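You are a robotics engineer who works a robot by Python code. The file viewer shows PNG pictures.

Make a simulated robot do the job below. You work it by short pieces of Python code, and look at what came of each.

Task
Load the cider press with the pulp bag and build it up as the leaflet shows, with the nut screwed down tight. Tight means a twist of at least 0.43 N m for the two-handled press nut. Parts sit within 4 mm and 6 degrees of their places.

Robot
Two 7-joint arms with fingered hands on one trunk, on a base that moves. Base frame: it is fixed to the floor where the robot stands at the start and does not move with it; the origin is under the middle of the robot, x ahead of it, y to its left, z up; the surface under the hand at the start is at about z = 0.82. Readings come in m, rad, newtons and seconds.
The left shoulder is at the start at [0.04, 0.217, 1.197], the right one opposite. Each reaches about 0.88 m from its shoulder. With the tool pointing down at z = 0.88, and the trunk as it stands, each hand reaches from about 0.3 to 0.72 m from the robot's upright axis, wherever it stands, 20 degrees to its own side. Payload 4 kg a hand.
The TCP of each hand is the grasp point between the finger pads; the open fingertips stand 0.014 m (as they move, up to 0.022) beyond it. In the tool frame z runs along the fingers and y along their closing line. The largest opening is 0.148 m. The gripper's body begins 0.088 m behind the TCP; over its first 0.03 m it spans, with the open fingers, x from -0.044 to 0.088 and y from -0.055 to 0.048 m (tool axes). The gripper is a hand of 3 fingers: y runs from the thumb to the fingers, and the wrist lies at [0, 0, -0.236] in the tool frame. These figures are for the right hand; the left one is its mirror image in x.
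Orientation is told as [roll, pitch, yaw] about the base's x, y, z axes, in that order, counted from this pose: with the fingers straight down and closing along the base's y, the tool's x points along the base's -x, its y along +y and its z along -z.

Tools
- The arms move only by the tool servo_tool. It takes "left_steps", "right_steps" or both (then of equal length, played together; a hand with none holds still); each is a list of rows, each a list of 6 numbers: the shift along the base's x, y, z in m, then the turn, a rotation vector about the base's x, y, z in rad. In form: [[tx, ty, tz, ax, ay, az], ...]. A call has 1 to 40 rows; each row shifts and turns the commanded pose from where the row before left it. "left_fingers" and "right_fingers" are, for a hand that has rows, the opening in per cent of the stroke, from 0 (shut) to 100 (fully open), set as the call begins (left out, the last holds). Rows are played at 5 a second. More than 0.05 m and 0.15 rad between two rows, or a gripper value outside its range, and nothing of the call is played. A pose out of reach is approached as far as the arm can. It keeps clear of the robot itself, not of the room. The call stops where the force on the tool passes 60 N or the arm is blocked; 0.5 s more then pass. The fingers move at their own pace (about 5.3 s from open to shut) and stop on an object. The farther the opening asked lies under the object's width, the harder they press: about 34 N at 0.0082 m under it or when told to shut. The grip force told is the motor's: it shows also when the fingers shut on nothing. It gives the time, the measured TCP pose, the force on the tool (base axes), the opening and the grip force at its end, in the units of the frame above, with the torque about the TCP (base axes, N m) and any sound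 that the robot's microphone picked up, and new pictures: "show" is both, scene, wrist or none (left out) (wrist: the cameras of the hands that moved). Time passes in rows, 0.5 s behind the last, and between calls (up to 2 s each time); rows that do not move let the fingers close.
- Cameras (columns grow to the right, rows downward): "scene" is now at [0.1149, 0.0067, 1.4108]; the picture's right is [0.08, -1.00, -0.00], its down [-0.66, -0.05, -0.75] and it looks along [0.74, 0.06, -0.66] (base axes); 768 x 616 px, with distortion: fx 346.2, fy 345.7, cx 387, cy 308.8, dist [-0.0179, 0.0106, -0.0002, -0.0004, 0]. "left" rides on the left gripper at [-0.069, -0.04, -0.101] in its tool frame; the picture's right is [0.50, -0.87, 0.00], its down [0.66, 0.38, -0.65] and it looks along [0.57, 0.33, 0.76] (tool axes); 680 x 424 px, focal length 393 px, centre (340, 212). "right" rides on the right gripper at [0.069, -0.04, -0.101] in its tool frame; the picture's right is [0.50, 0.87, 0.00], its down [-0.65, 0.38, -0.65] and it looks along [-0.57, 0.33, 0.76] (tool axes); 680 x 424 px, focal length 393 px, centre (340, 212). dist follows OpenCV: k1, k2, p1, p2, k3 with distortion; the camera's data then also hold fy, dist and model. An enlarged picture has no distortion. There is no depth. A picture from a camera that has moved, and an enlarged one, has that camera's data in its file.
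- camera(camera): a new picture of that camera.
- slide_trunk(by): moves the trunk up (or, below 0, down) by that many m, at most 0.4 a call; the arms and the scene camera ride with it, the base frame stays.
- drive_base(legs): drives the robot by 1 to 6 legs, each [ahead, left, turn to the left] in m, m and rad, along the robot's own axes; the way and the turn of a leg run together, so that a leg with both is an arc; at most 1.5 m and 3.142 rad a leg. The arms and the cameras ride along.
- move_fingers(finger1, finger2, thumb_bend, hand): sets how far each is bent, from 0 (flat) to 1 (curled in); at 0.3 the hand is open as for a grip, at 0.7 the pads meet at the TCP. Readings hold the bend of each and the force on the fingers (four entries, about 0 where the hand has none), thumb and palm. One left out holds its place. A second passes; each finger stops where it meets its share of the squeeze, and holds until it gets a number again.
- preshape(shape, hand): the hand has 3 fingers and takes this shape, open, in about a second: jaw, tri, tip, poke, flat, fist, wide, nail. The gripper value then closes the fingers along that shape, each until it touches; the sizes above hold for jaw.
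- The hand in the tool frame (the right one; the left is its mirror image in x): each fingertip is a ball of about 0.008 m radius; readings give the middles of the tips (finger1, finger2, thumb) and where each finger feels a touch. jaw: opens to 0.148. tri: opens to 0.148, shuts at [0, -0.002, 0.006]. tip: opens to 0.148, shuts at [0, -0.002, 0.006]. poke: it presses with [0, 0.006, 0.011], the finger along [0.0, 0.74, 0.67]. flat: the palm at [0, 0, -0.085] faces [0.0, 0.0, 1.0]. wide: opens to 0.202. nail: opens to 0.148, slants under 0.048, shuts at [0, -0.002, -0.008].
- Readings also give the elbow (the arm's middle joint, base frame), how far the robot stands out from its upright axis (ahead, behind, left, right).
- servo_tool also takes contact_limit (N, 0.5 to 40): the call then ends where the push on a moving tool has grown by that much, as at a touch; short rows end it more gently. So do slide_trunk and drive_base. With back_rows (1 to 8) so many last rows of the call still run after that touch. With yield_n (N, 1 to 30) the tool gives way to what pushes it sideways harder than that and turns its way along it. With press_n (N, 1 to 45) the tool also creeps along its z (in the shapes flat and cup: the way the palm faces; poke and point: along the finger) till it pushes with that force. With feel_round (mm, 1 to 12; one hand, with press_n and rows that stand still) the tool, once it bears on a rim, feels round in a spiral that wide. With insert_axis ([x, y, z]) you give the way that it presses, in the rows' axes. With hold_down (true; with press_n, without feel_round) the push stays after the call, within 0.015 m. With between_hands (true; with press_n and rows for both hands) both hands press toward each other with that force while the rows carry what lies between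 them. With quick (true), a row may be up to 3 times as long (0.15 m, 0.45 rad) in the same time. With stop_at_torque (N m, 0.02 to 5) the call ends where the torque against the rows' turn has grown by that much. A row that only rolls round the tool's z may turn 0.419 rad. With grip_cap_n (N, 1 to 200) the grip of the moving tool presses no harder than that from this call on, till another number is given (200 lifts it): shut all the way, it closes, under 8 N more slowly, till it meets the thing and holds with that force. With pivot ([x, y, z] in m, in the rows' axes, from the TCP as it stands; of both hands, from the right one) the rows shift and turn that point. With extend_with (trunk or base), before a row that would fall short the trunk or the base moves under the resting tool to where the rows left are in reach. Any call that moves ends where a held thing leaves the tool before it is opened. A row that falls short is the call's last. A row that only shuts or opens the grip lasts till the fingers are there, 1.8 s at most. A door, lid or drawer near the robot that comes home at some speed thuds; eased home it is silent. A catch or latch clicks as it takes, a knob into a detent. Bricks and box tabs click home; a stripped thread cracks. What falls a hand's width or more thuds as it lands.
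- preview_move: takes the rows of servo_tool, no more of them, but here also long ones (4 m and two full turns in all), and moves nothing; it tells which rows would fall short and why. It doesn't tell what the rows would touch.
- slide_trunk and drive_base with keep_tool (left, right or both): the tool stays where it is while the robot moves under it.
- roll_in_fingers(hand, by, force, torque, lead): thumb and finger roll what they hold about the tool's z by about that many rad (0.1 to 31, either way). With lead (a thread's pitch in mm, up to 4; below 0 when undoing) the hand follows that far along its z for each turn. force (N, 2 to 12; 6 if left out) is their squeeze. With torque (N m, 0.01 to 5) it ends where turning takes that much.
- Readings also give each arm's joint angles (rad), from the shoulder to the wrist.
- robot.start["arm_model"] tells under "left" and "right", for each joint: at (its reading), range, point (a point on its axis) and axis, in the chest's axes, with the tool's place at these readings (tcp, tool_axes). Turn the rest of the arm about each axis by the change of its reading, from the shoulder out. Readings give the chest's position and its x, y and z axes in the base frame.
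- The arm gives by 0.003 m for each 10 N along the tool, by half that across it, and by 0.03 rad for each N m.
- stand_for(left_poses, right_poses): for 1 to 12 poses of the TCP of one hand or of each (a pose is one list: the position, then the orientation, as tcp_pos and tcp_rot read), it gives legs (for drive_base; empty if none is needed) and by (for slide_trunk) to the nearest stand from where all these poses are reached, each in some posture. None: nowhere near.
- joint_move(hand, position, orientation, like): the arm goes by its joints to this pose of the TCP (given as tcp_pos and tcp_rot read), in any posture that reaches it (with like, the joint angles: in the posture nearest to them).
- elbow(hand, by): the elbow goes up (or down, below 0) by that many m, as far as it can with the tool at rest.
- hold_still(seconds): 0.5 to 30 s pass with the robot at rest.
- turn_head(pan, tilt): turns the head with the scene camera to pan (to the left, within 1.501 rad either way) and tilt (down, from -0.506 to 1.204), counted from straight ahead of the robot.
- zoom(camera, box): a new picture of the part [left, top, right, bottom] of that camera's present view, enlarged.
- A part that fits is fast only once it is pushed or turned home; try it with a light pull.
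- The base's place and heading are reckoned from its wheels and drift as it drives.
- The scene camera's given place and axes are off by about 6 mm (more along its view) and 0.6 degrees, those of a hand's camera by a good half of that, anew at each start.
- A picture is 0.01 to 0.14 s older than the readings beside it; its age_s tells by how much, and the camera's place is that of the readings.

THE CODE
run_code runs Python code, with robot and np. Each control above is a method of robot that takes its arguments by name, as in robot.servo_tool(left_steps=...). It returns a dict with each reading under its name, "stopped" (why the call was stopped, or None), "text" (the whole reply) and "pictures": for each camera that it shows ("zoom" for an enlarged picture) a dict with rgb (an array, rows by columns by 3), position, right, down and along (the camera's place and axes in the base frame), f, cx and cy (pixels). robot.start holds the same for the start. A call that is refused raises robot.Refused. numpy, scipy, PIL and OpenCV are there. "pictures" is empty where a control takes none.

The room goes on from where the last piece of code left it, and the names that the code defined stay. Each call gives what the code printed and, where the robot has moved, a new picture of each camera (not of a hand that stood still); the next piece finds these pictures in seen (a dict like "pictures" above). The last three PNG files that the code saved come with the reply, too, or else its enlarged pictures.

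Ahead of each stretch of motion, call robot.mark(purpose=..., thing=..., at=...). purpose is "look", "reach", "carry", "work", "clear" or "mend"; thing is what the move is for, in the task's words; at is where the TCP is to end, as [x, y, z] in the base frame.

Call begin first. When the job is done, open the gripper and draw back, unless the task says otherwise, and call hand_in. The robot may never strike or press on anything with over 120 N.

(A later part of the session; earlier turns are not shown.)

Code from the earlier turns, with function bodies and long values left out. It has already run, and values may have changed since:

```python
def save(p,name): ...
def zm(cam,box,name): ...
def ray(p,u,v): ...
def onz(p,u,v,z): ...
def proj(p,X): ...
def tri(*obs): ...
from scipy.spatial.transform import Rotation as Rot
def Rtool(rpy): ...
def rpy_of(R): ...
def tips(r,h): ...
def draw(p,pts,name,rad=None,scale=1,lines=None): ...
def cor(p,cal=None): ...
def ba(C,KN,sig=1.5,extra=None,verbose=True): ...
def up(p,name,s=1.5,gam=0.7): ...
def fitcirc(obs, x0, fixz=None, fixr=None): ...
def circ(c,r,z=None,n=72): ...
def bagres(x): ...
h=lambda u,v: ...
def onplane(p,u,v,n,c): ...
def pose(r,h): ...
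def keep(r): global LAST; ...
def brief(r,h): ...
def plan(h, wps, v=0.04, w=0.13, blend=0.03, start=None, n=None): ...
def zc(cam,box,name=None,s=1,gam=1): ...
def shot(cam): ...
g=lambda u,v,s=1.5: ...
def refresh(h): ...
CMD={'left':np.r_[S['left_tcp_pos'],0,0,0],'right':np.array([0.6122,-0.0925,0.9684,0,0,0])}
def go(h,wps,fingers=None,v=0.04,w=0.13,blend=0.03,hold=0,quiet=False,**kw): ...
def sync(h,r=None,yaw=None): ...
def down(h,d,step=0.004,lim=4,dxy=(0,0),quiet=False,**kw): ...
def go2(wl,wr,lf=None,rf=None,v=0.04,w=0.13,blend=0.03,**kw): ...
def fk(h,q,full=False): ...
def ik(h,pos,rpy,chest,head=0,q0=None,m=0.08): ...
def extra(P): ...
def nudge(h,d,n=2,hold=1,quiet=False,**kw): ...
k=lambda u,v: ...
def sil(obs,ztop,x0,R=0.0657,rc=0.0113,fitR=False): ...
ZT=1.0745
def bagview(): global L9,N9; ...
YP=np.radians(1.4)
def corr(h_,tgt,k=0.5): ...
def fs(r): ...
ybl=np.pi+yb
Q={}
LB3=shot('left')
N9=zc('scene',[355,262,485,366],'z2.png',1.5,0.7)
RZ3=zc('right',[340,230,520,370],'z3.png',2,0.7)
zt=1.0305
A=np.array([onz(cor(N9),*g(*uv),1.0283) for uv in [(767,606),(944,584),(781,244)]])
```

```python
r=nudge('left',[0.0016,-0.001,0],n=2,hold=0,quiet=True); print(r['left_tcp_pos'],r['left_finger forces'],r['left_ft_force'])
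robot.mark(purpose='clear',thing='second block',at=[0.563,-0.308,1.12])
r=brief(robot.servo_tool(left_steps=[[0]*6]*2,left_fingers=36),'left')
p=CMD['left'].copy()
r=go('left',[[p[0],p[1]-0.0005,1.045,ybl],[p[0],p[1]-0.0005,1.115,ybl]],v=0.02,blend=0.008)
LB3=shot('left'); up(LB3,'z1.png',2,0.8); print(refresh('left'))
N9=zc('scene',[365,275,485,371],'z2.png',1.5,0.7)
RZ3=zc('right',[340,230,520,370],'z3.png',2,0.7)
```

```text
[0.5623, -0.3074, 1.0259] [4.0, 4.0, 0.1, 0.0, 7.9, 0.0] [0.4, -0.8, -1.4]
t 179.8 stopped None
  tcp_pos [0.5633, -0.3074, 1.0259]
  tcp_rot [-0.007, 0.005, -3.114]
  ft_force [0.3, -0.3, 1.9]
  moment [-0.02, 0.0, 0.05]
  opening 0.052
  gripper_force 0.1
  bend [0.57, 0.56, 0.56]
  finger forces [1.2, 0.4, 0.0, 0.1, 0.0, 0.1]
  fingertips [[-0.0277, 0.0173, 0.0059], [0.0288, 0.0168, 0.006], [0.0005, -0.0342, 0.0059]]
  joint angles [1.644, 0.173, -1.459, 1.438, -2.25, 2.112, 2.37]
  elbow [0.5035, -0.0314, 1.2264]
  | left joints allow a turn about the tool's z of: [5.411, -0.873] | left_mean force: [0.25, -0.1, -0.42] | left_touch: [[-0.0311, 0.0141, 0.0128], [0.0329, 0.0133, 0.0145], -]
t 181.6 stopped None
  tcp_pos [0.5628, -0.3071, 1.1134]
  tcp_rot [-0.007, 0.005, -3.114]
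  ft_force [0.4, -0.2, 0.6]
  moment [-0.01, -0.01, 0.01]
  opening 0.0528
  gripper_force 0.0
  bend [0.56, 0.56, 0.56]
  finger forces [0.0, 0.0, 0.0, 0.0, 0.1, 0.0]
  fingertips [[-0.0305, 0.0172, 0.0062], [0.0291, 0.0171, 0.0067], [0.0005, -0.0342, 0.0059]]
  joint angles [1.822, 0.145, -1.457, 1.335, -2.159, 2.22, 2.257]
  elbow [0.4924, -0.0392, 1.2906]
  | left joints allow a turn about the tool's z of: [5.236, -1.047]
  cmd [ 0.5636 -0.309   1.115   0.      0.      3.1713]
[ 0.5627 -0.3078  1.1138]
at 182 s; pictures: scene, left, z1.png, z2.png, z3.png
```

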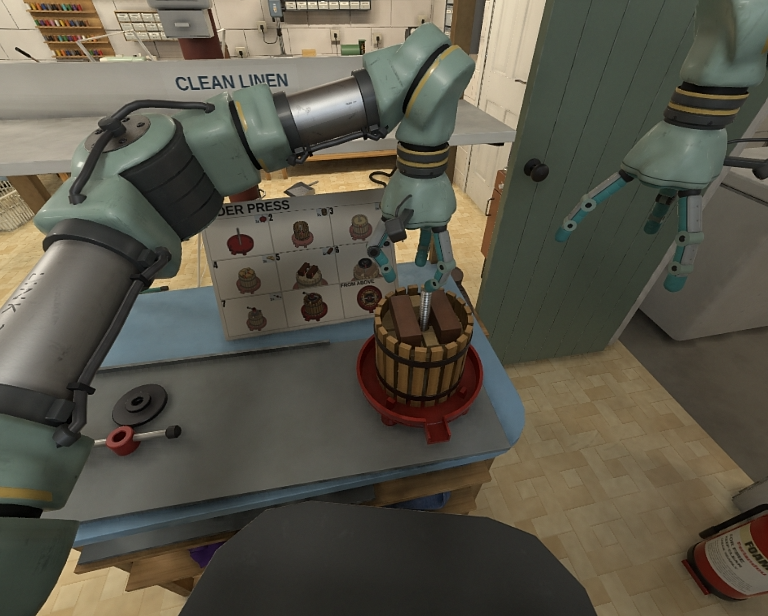

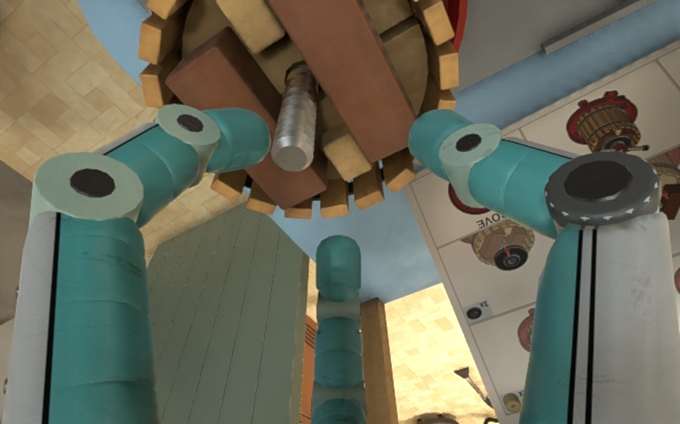

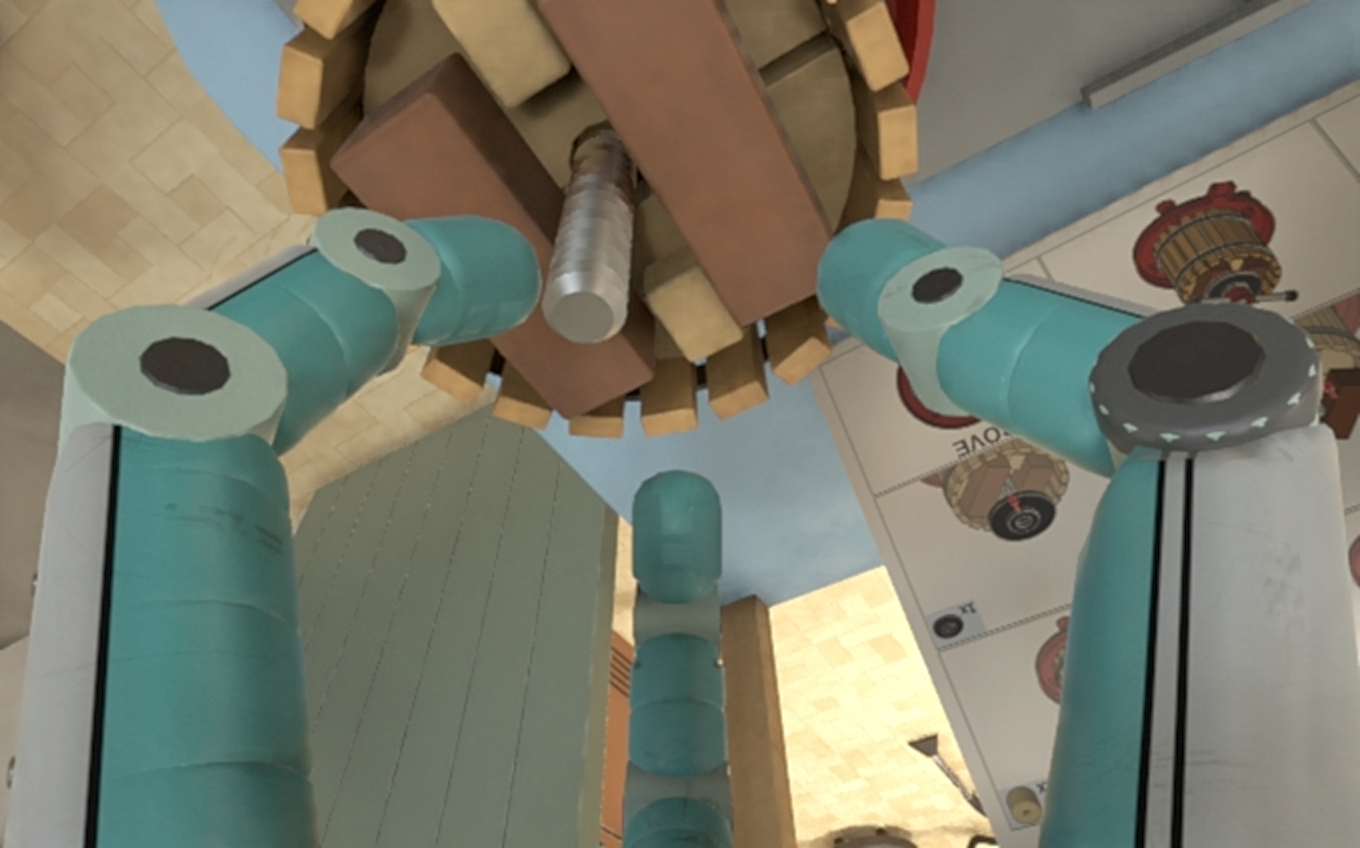

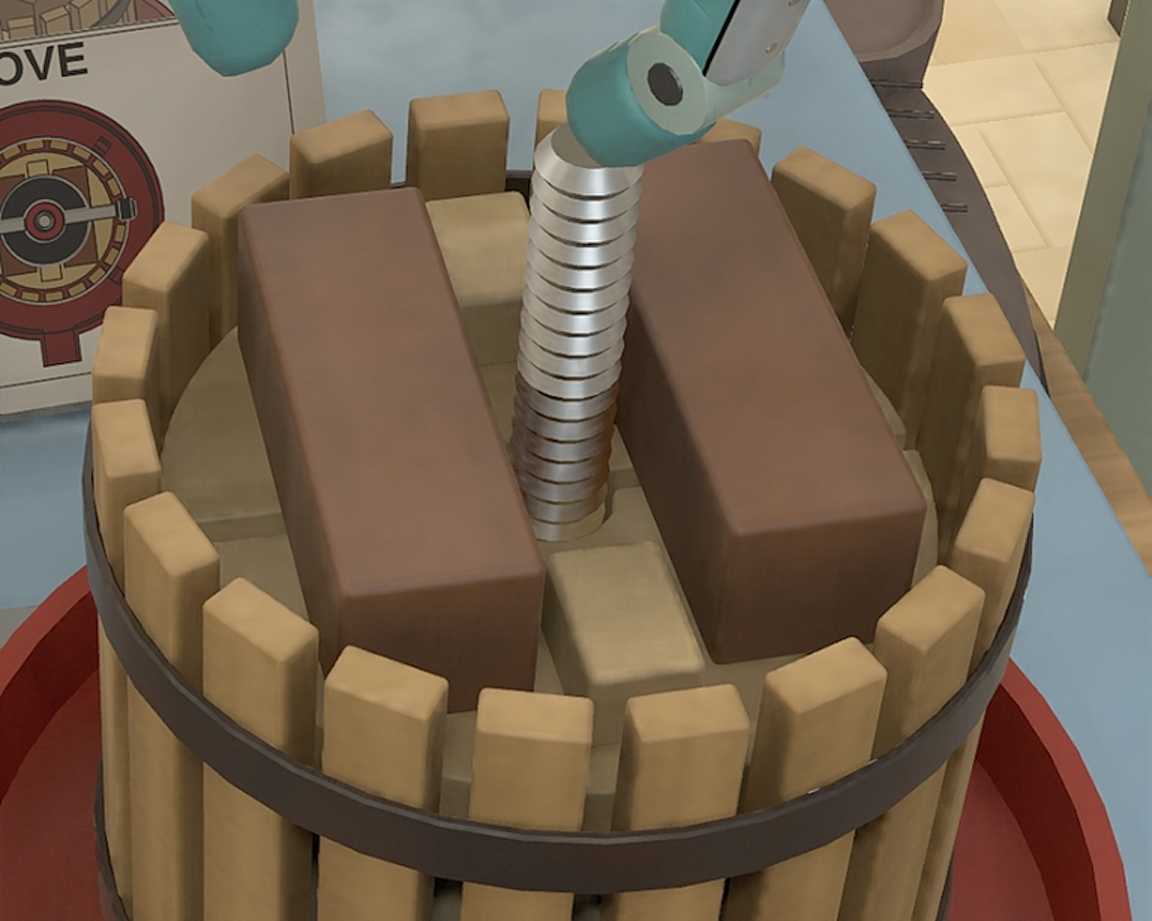

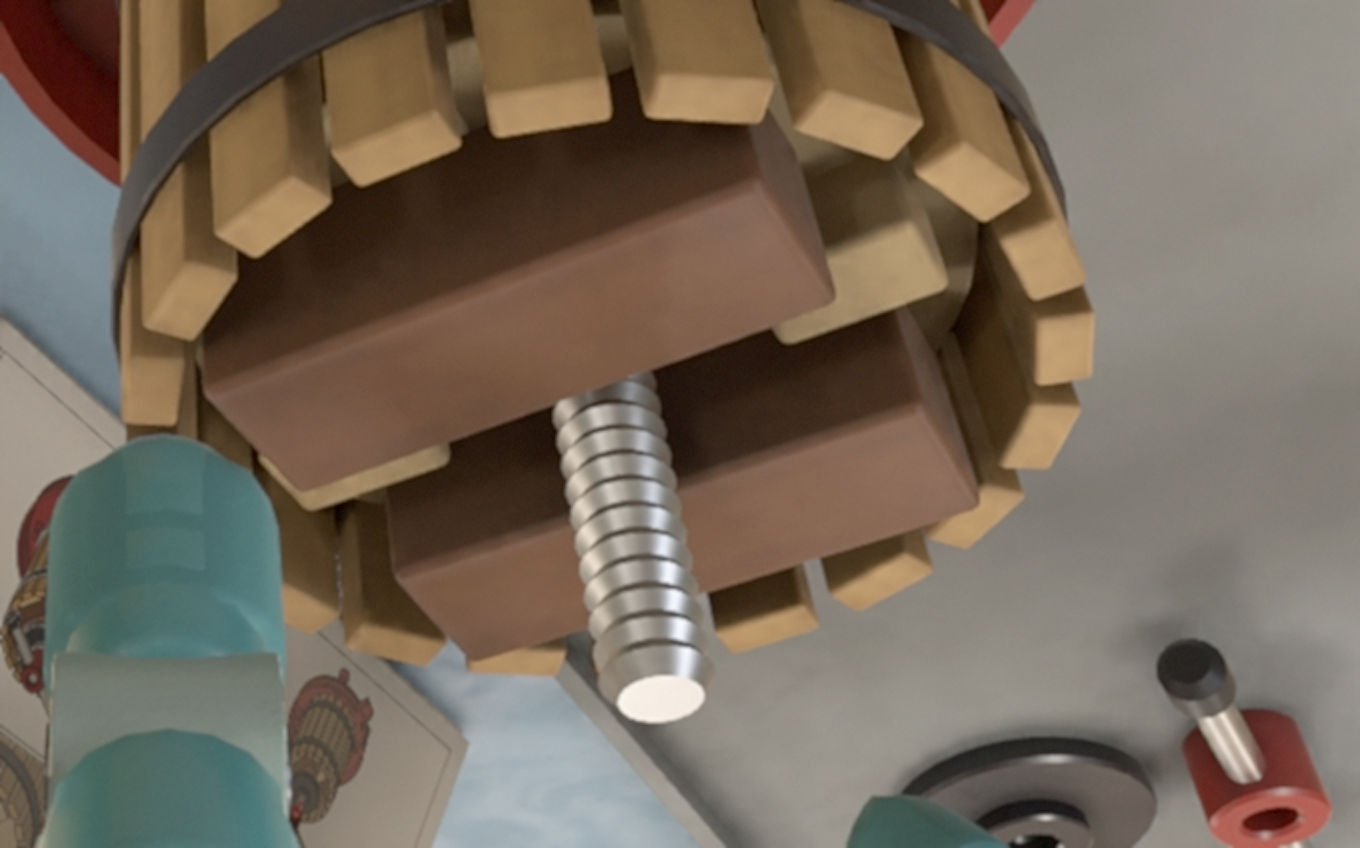

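```python
sp,e=tri((cor(N9),*g(589,143)),(cor(RZ3),*h(661,699)),(cor(LB3),*h(582,316))); print('spindle',sp,e)
sp2,e=tri((cor(N9),*g(589,143)),(cor(RZ3),*h(661,699))); print('spindle S+R',sp2,e)
Rp_=Rot.from_euler('z',-YP).as_matrix()
def rel(X): return Rp_@(X-np.r_[sp2[:2],0])
for n_,S_,R_ in [('b1',[(736,535),(927,511),(749,139)],[(836,299),(765,178),(203,392)]),('b2',[(342,599),(545,575),(419,187),(238,208)],[(980,505),(923,401),(394,577),(469,663)])]:
    A=np.array([rel(tri((cor(N9),*g(*a)),(cor(RZ3),*h(*b)))[0]) for a,b in zip(S_,R_)]); print(n_,A,(A[0]+A[2])/2,np.degrees(np.arctan2(*(A[2]-A[1])[1::-1])))
print('near knob outer-left',rel(tri((cor(N9),*g(590,683)),(cor(RZ3),*h(950,288)))[0]),'inner-left',rel(tri((cor(N9),*g(549,553)),(cor(RZ3),*h(787,345)))[0]))
print('far knob R',rel(onz(cor(RZ3),*h(450,463),1.0135)),rel(onz(cor(RZ3),*h(308,511),1.0135)))
o=onz(cor(LB3),*h(582,316),sp[2])-sp2; o[2]=0
print('far knob L',[rel(onz(cor(LB3),*h(*uv),1.0135)-o) for uv in [(642,296),(692,363),(744,338)]])
print('near knob L',[rel(onz(cor(LB3),*h(*uv),1.0135)-o) for uv in [(508,110),(571,68)]])
print('b1 L',(rel(onz(cor(LB3),*h(329,163),1.0285)-o)+rel(onz(cor(LB3),*h(655,378),1.0285)-o))/2)
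stS=[g(*a) for a in [(534,712),(688,708),(828,673),(931,607),(993,519),(1010,425),(984,331),(917,249),(825,179),(458,110),(341,140),(240,192),(166,259),(125,344),(127,437),(172,535),(261,622),(386,685)]]
stR=[h(*a) for a in [(190,298),(272,215),(396,145),(549,110),(709,99),(857,124),(972,182),(1041,258),(1062,350),(1038,432),(975,511),(881,578),(770,630),(515,662),(396,645),(152,390)]]
b,e=fitcirc([(N9,stS),(RZ3,stR)],[.563,-.33,1.021,.0765]); print('basket',rel(b[:3]),b[3],e)
NW=zc('scene',[85,372,195,465],'z1.png',1.5,0.6)
```

```text
spindle [ 0.5623 -0.3298  1.0758] [0.0006 0.0008 0.0005]
spindle S+R [ 0.5624 -0.3302  1.076 ] [0.0006 0.0006]
b1 [[-0.045  -0.0166  1.0284]
 [-0.0451 -0.0488  1.0285]
 [ 0.0522 -0.0469  1.0288]] [ 0.0036 -0.0318  1.0286] 1.0806029040842764
b2 [[-0.0478  0.049   1.028 ]
 [-0.0484  0.016   1.0281]
 [ 0.0486  0.016   1.029 ]
 [ 0.0493  0.0492  1.0282]] [0.0004 0.0325 1.0285] 0.03342540191869934
near knob outer-left [-0.059   0.0101  1.0129] inner-left [-0.0303  0.0099  1.0134]
far knob R [0.0344 0.012  1.0135] [0.0632 0.0121 1.0135]
far knob L [array([ 0.0339, -0.008 ,  1.0135]), array([ 0.063 , -0.0071,  1.0135]), array([0.0627, 0.0117, 1.0135])]
near knob L [array([-0.0295, -0.0089,  1.0135]), array([-0.0299,  0.0107,  1.0135])]
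b1 L [ 0.0042 -0.0318  1.0285]
basket [0.001  0.0008 1.0219] 0.07618233201583309 0.001030329964796277
at 182 s; pictures: z1.png
```

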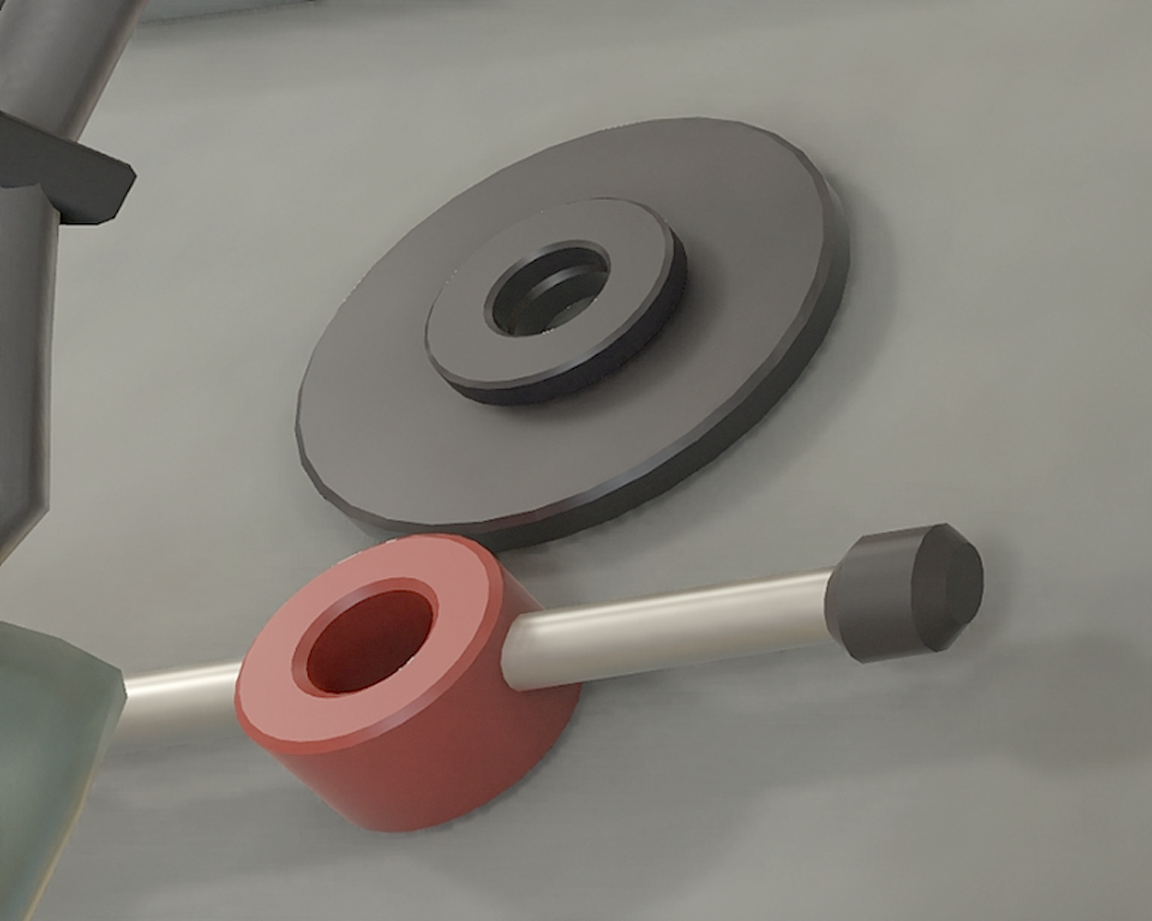

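```python
AX=sp2[:2].copy()
tipt=AX+np.array([0.0475,0.0025]); o2=(Rtool([0,0,ybl])@np.array([0.0707,0.0412,0]))[:2]; t_=tipt-o2+[0,0.0005]; print(t_)
robot.mark(purpose='mend',thing='second half plate',at=[t_[0]-0.004,t_[1]-0.002,1.027])
r=go('left',[[t_[0],t_[1],1.10,ybl]],v=0.005,blend=0.002,fingers=100,hold=6,quiet=True)
print(r['left_opening'],[rel(x) for x in tips(r,'left')])
if r['left_opening']>0.144:
    r=go('left',[[t_[0],t_[1],1.052,ybl]],v=0.016,blend=0.006,quiet=True); print([rel(x) for x in tips(r,'left')])
    e=tipt-tips(r,'left')[1][:2]
    r=down('left',0.029,step=0.004,lim=2.5,dxy=np.clip(e*0.5,-0.002,0.002)); print([rel(x) for x in tips(r,'left')])
N9=zc('scene',[365,275,485,371],'z2.png',1.5,0.7)
RZ3=zc('right',[340,230,520,370],'z3.png',2,0.7)
```

```text
[ 0.538  -0.2881]
0.1458 [array([-0.0954,  0.0012,  1.0924]), array([0.0456, 0.0015, 1.0926]), array([-0.0258,  0.123 ,  1.0945])]
[array([-0.0976,  0.0022,  1.045 ]), array([0.0434, 0.0026, 1.0452]), array([-0.028 ,  0.1241,  1.0471])]
t 189.8 stopped stopped in row 8 (left hand): the force on the tool changed by as much as was asked; the commanded pose now lies on the row's line, as far along as the tool got
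  tcp_pos [0.5391, -0.2878, 1.0259]
  tcp_rot [-0.005, 0.008, -3.115]
  ft_force [-0.3, 0.6, 1.6]
  moment [-0.05, -0.12, 0.0]
  opening 0.1458
  gripper_force 0.0
  bend [0.3, 0.3, 0.31]
  finger forces [0.1, 1.8, 0.1, 0.1, 0.0, 0.0]
  fingertips [[-0.0707, 0.041, 0.0058], [0.0703, 0.0411, 0.0063], [-0.0007, -0.0806, 0.0049]]
  joint angles [1.62, 0.234, -1.426, 1.6, -2.274, 2.145, 2.452]
  elbow [0.5083, -0.0127, 1.2208]
  | left joints allow a turn about the tool's z of: [5.585, -0.873] | stopped in row 8 (left hand): the force on the tool changed by as much as was asked; the commanded pose now lies on the row's line, as far along as the tool got | left_touch: [-, [0.0709, 0.0418, 0.0133], -]
[array([-0.0928,  0.0018,  1.0193]), array([0.0482, 0.002 , 1.02  ]), array([-0.0231,  0.1235,  1.0214])]
at 190 s; pictures: scene, left, z2.png, z3.png
```

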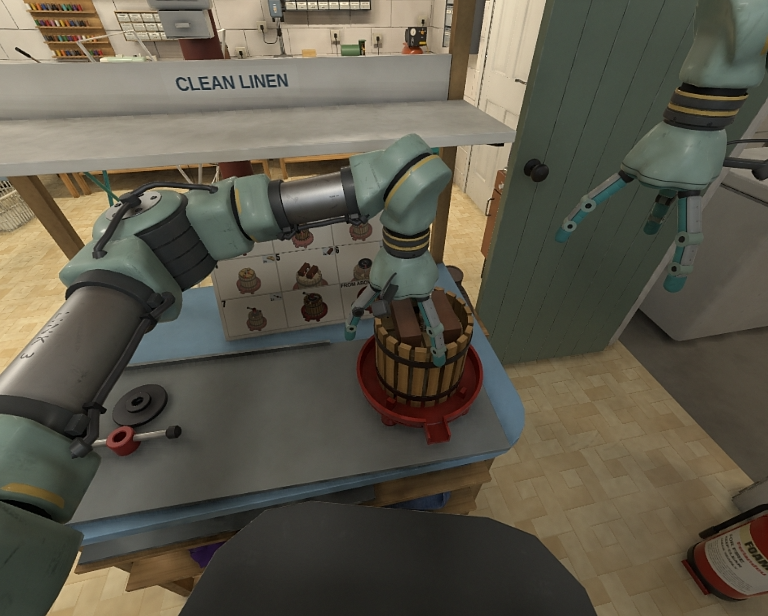

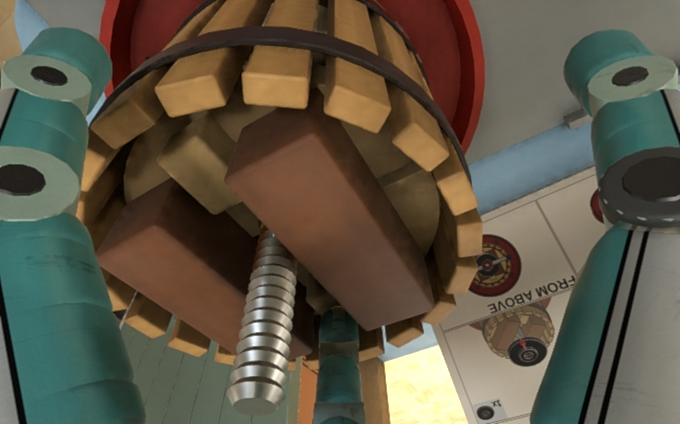

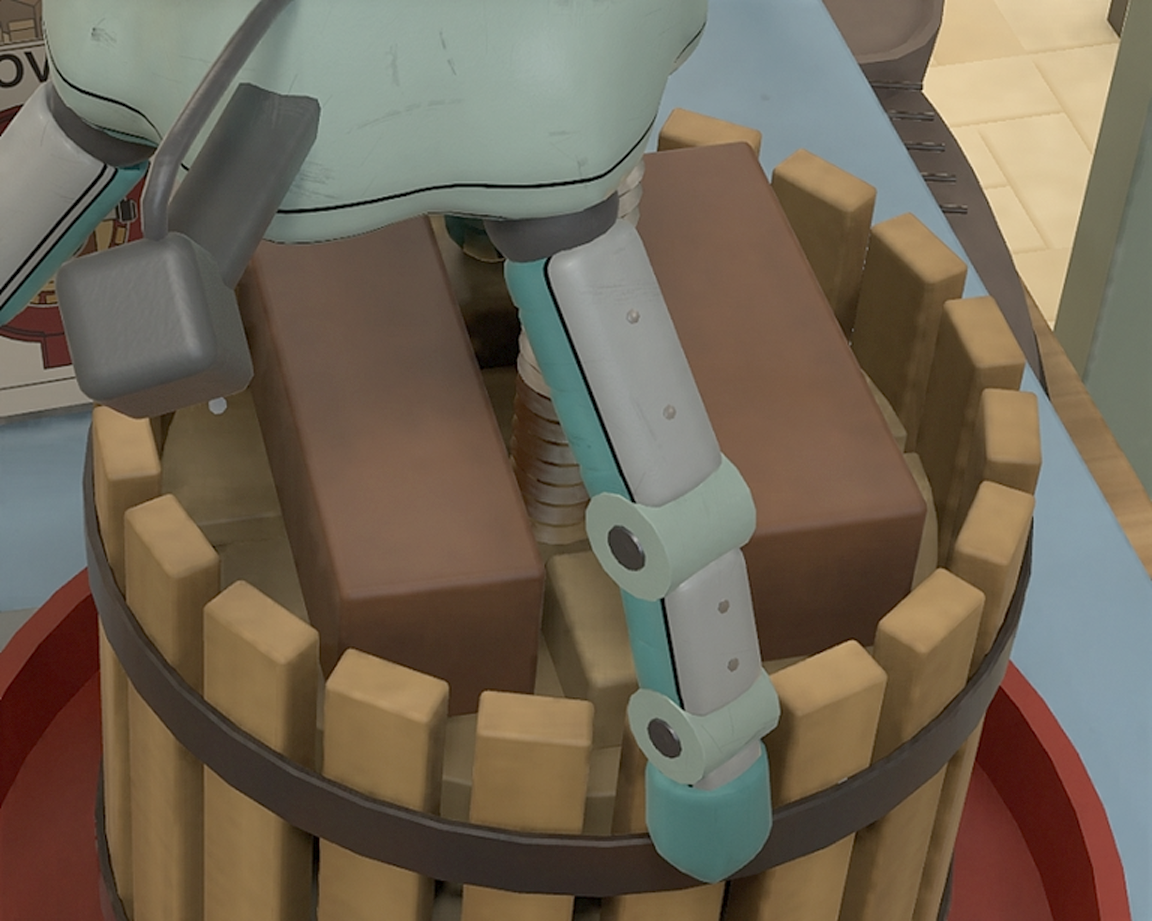

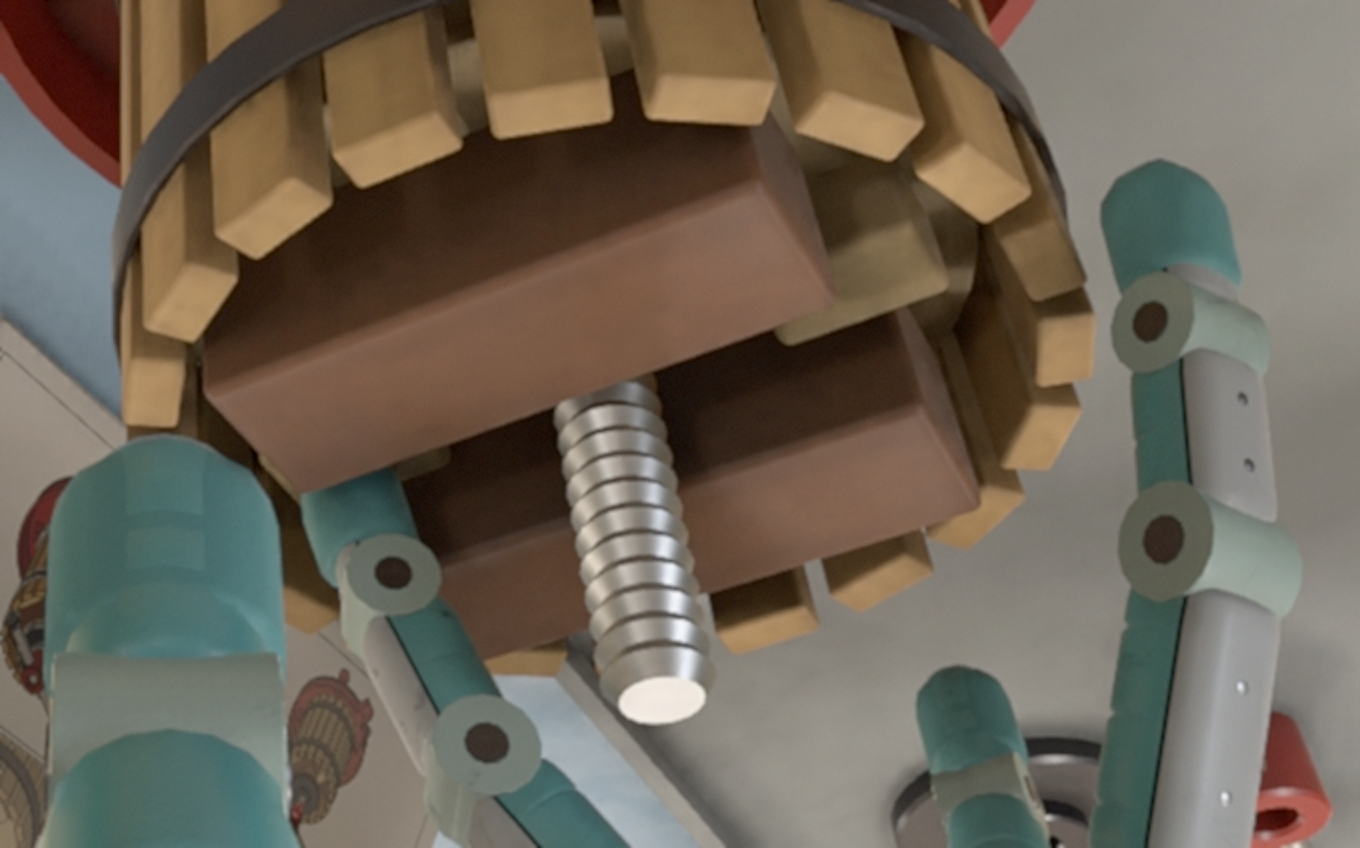

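```python
r=brief(robot.servo_tool(left_steps=[[0]*6]*2+[[-0.0014,-0.0006,0,0,0,0]]*4+[[0]*6],press_n=5),'left'); print([rel(x) for x in tips(r,'left')])
N9=zc('scene',[365,275,485,371],'z2.png',1.5,0.6)
RZ3=zc('right',[340,230,520,370],'z3.png',2,0.6)
LZ3=zc('left',[180,110,500,340],'z1.png',2,0.6)
```

```text
t 191.4 stopped None
  tcp_pos [0.5336, -0.2898, 1.0224]
  tcp_rot [0.0, 0.014, -3.11]
  ft_force [1.2, 1.0, 4.6]
  moment [-0.16, -0.29, 0.14]
  opening 0.1454
  gripper_force 0.0
  bend [0.3, 0.28, 0.31]
  finger forces [0.0, 3.7, 0.0, 0.1, 0.0, 0.0]
  fingertips [[-0.0707, 0.041, 0.0058], [0.0729, 0.0413, 0.0051], [0.0003, -0.0821, 0.005]]
  joint angles [1.613, 0.232, -1.424, 1.621, -2.283, 2.143, 2.478]
  elbow [0.5076, -0.0093, 1.2159]
  | left joints allow a turn about the tool's z of: [5.585, -0.873] | left_touch: [-, [0.0734, 0.0413, 0.0114], -]
[array([-0.0981, -0.0005,  1.0156]), array([0.0454, 0.0003, 1.0183]), array([-0.0281,  0.1231,  1.0174])]
at 191 s; pictures: scene, left, z2.png, z3.png, z1.png
```

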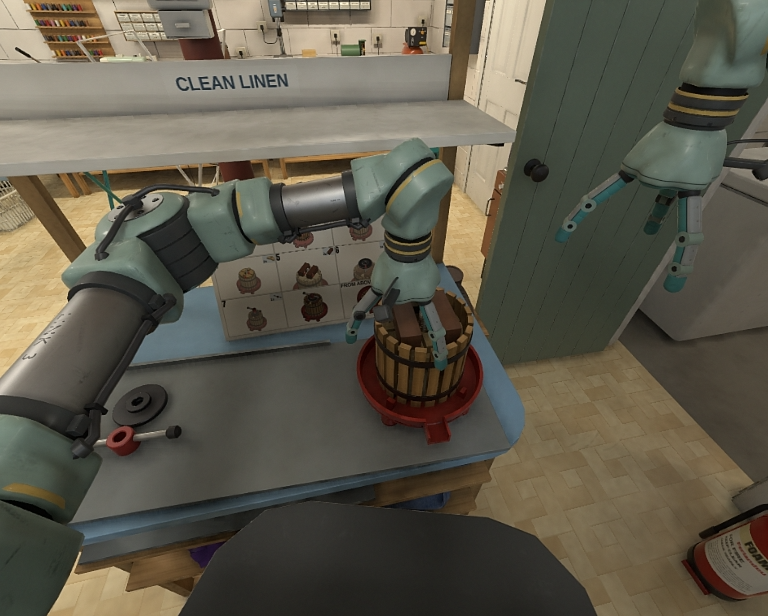

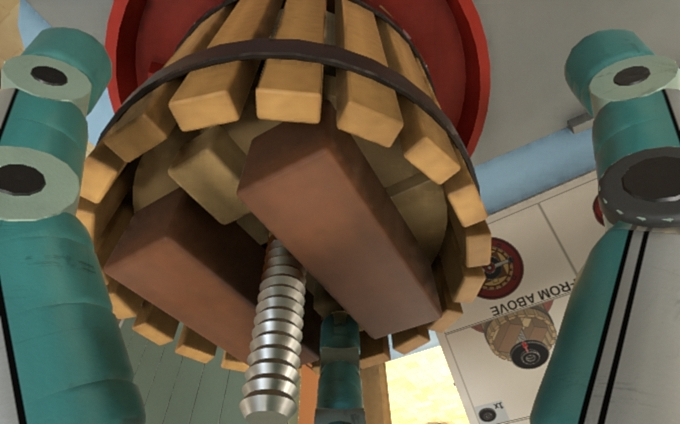

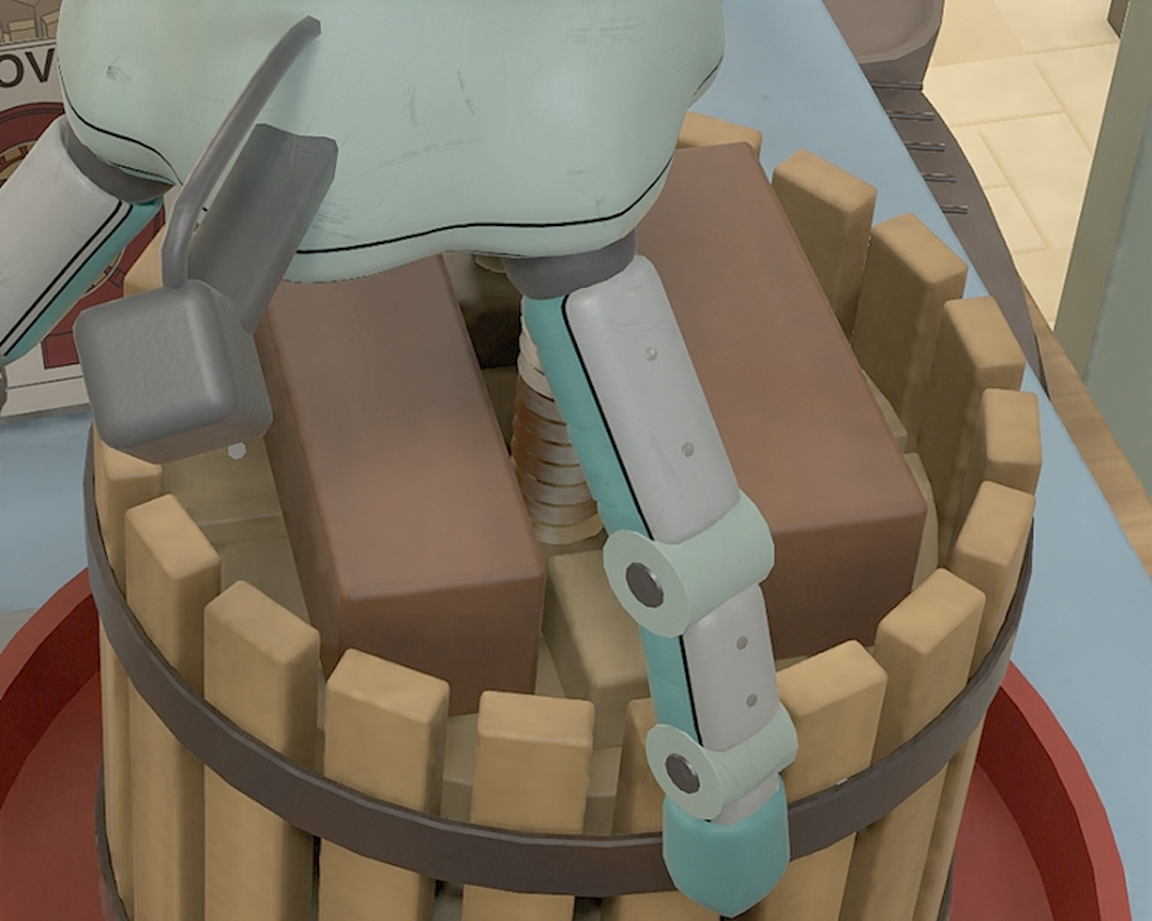

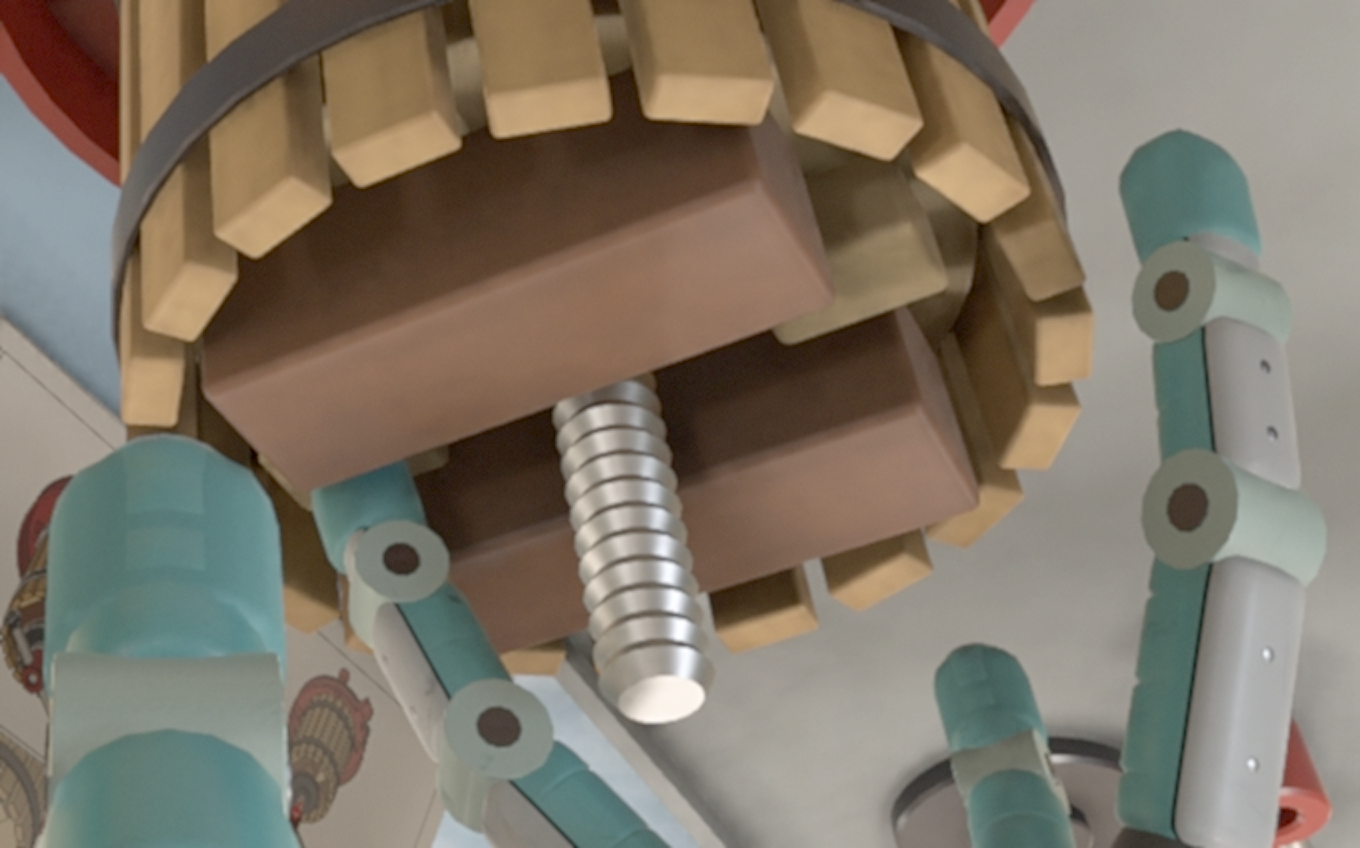

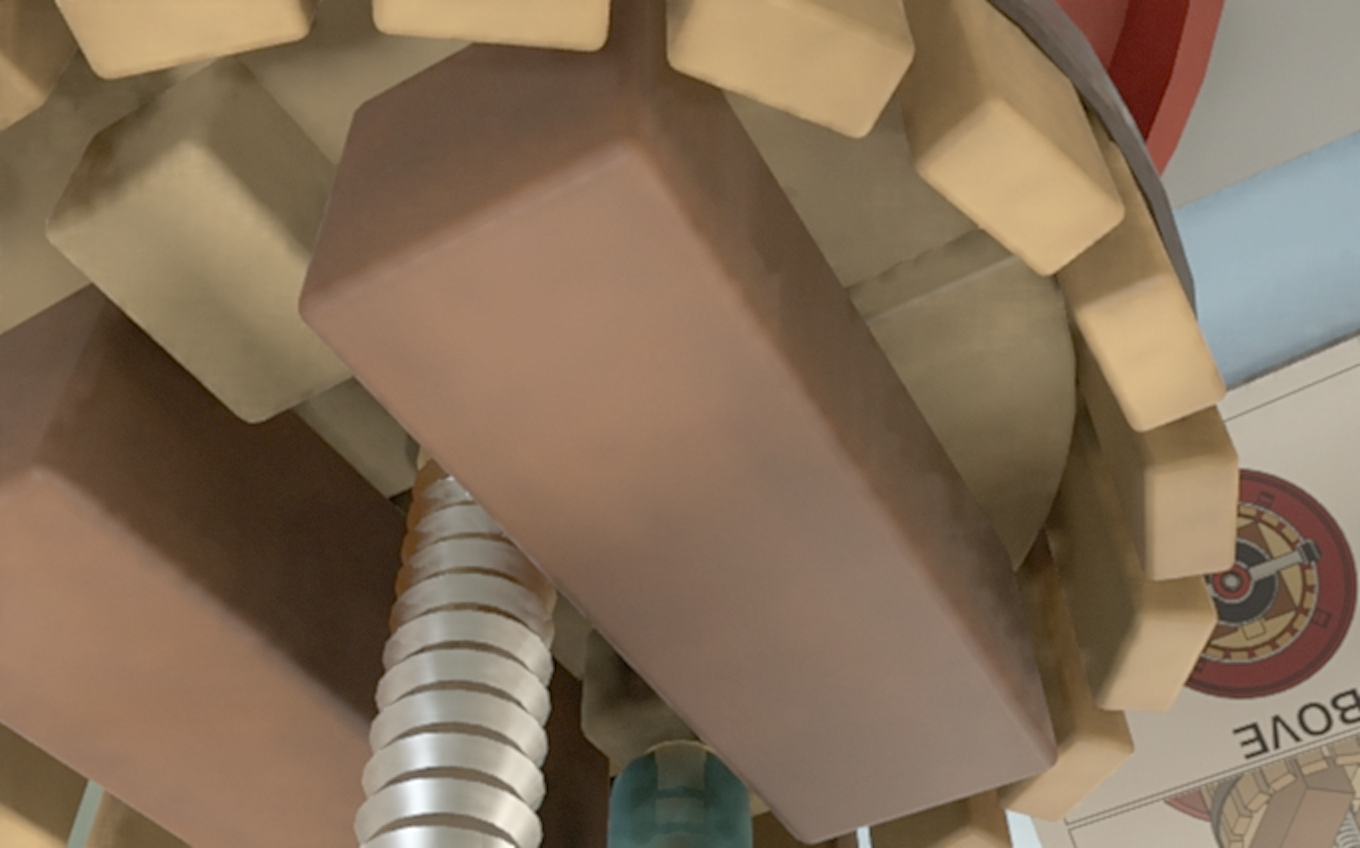

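```python
r=brief(robot.servo_tool(left_steps=[[-0.0005,0,0,0,0,0]]*2+[[-0.0014,-0.0005,0,0,0,0]]*4+[[0]*6]*2,press_n=9),'left'); print([rel(x) for x in tips(r,'left')])
N9=zc('scene',[365,275,485,371],'z2.png',1.5,0.6)
RZ3=zc('right',[340,230,520,370],'z3.png',2,0.6)
LZ3=zc('left',[180,110,500,340],'z1.png',2,0.6)
```

```text
t 193.4 stopped None
  tcp_pos [0.5284, -0.2916, 1.0218]
  tcp_rot [0.008, 0.031, -3.105]
  ft_force [2.1, 2.2, 11.0]
  moment [-0.39, -0.81, 0.23]
  opening 0.1457
  gripper_force 0.0
  bend [0.3, 0.29, 0.31]
  finger forces [0.0, 10.1, 0.0, 0.1, 0.0, 0.0]
  fingertips [[-0.0707, 0.041, 0.0058], [0.0723, 0.0421, 0.0054], [0.0003, -0.0821, 0.005]]
  joint angles [1.604, 0.23, -1.417, 1.655, -2.3, 2.136, 2.517]
  elbow [0.5091, -0.0136, 1.2163]
  | left joints allow a turn about the tool's z of: [5.585, -0.873] | left_mean force: [2.77, 1.17, 8.26] | left_touch: [-, [0.0737, 0.043, 0.0105], -]
[array([-0.1031, -0.0025,  1.0141]), array([ 0.0399, -0.0019,  1.019 ]), array([-0.0336,  0.1214,  1.0162])]
at 193 s; pictures: scene, left, z2.png, z3.png, z1.png
```

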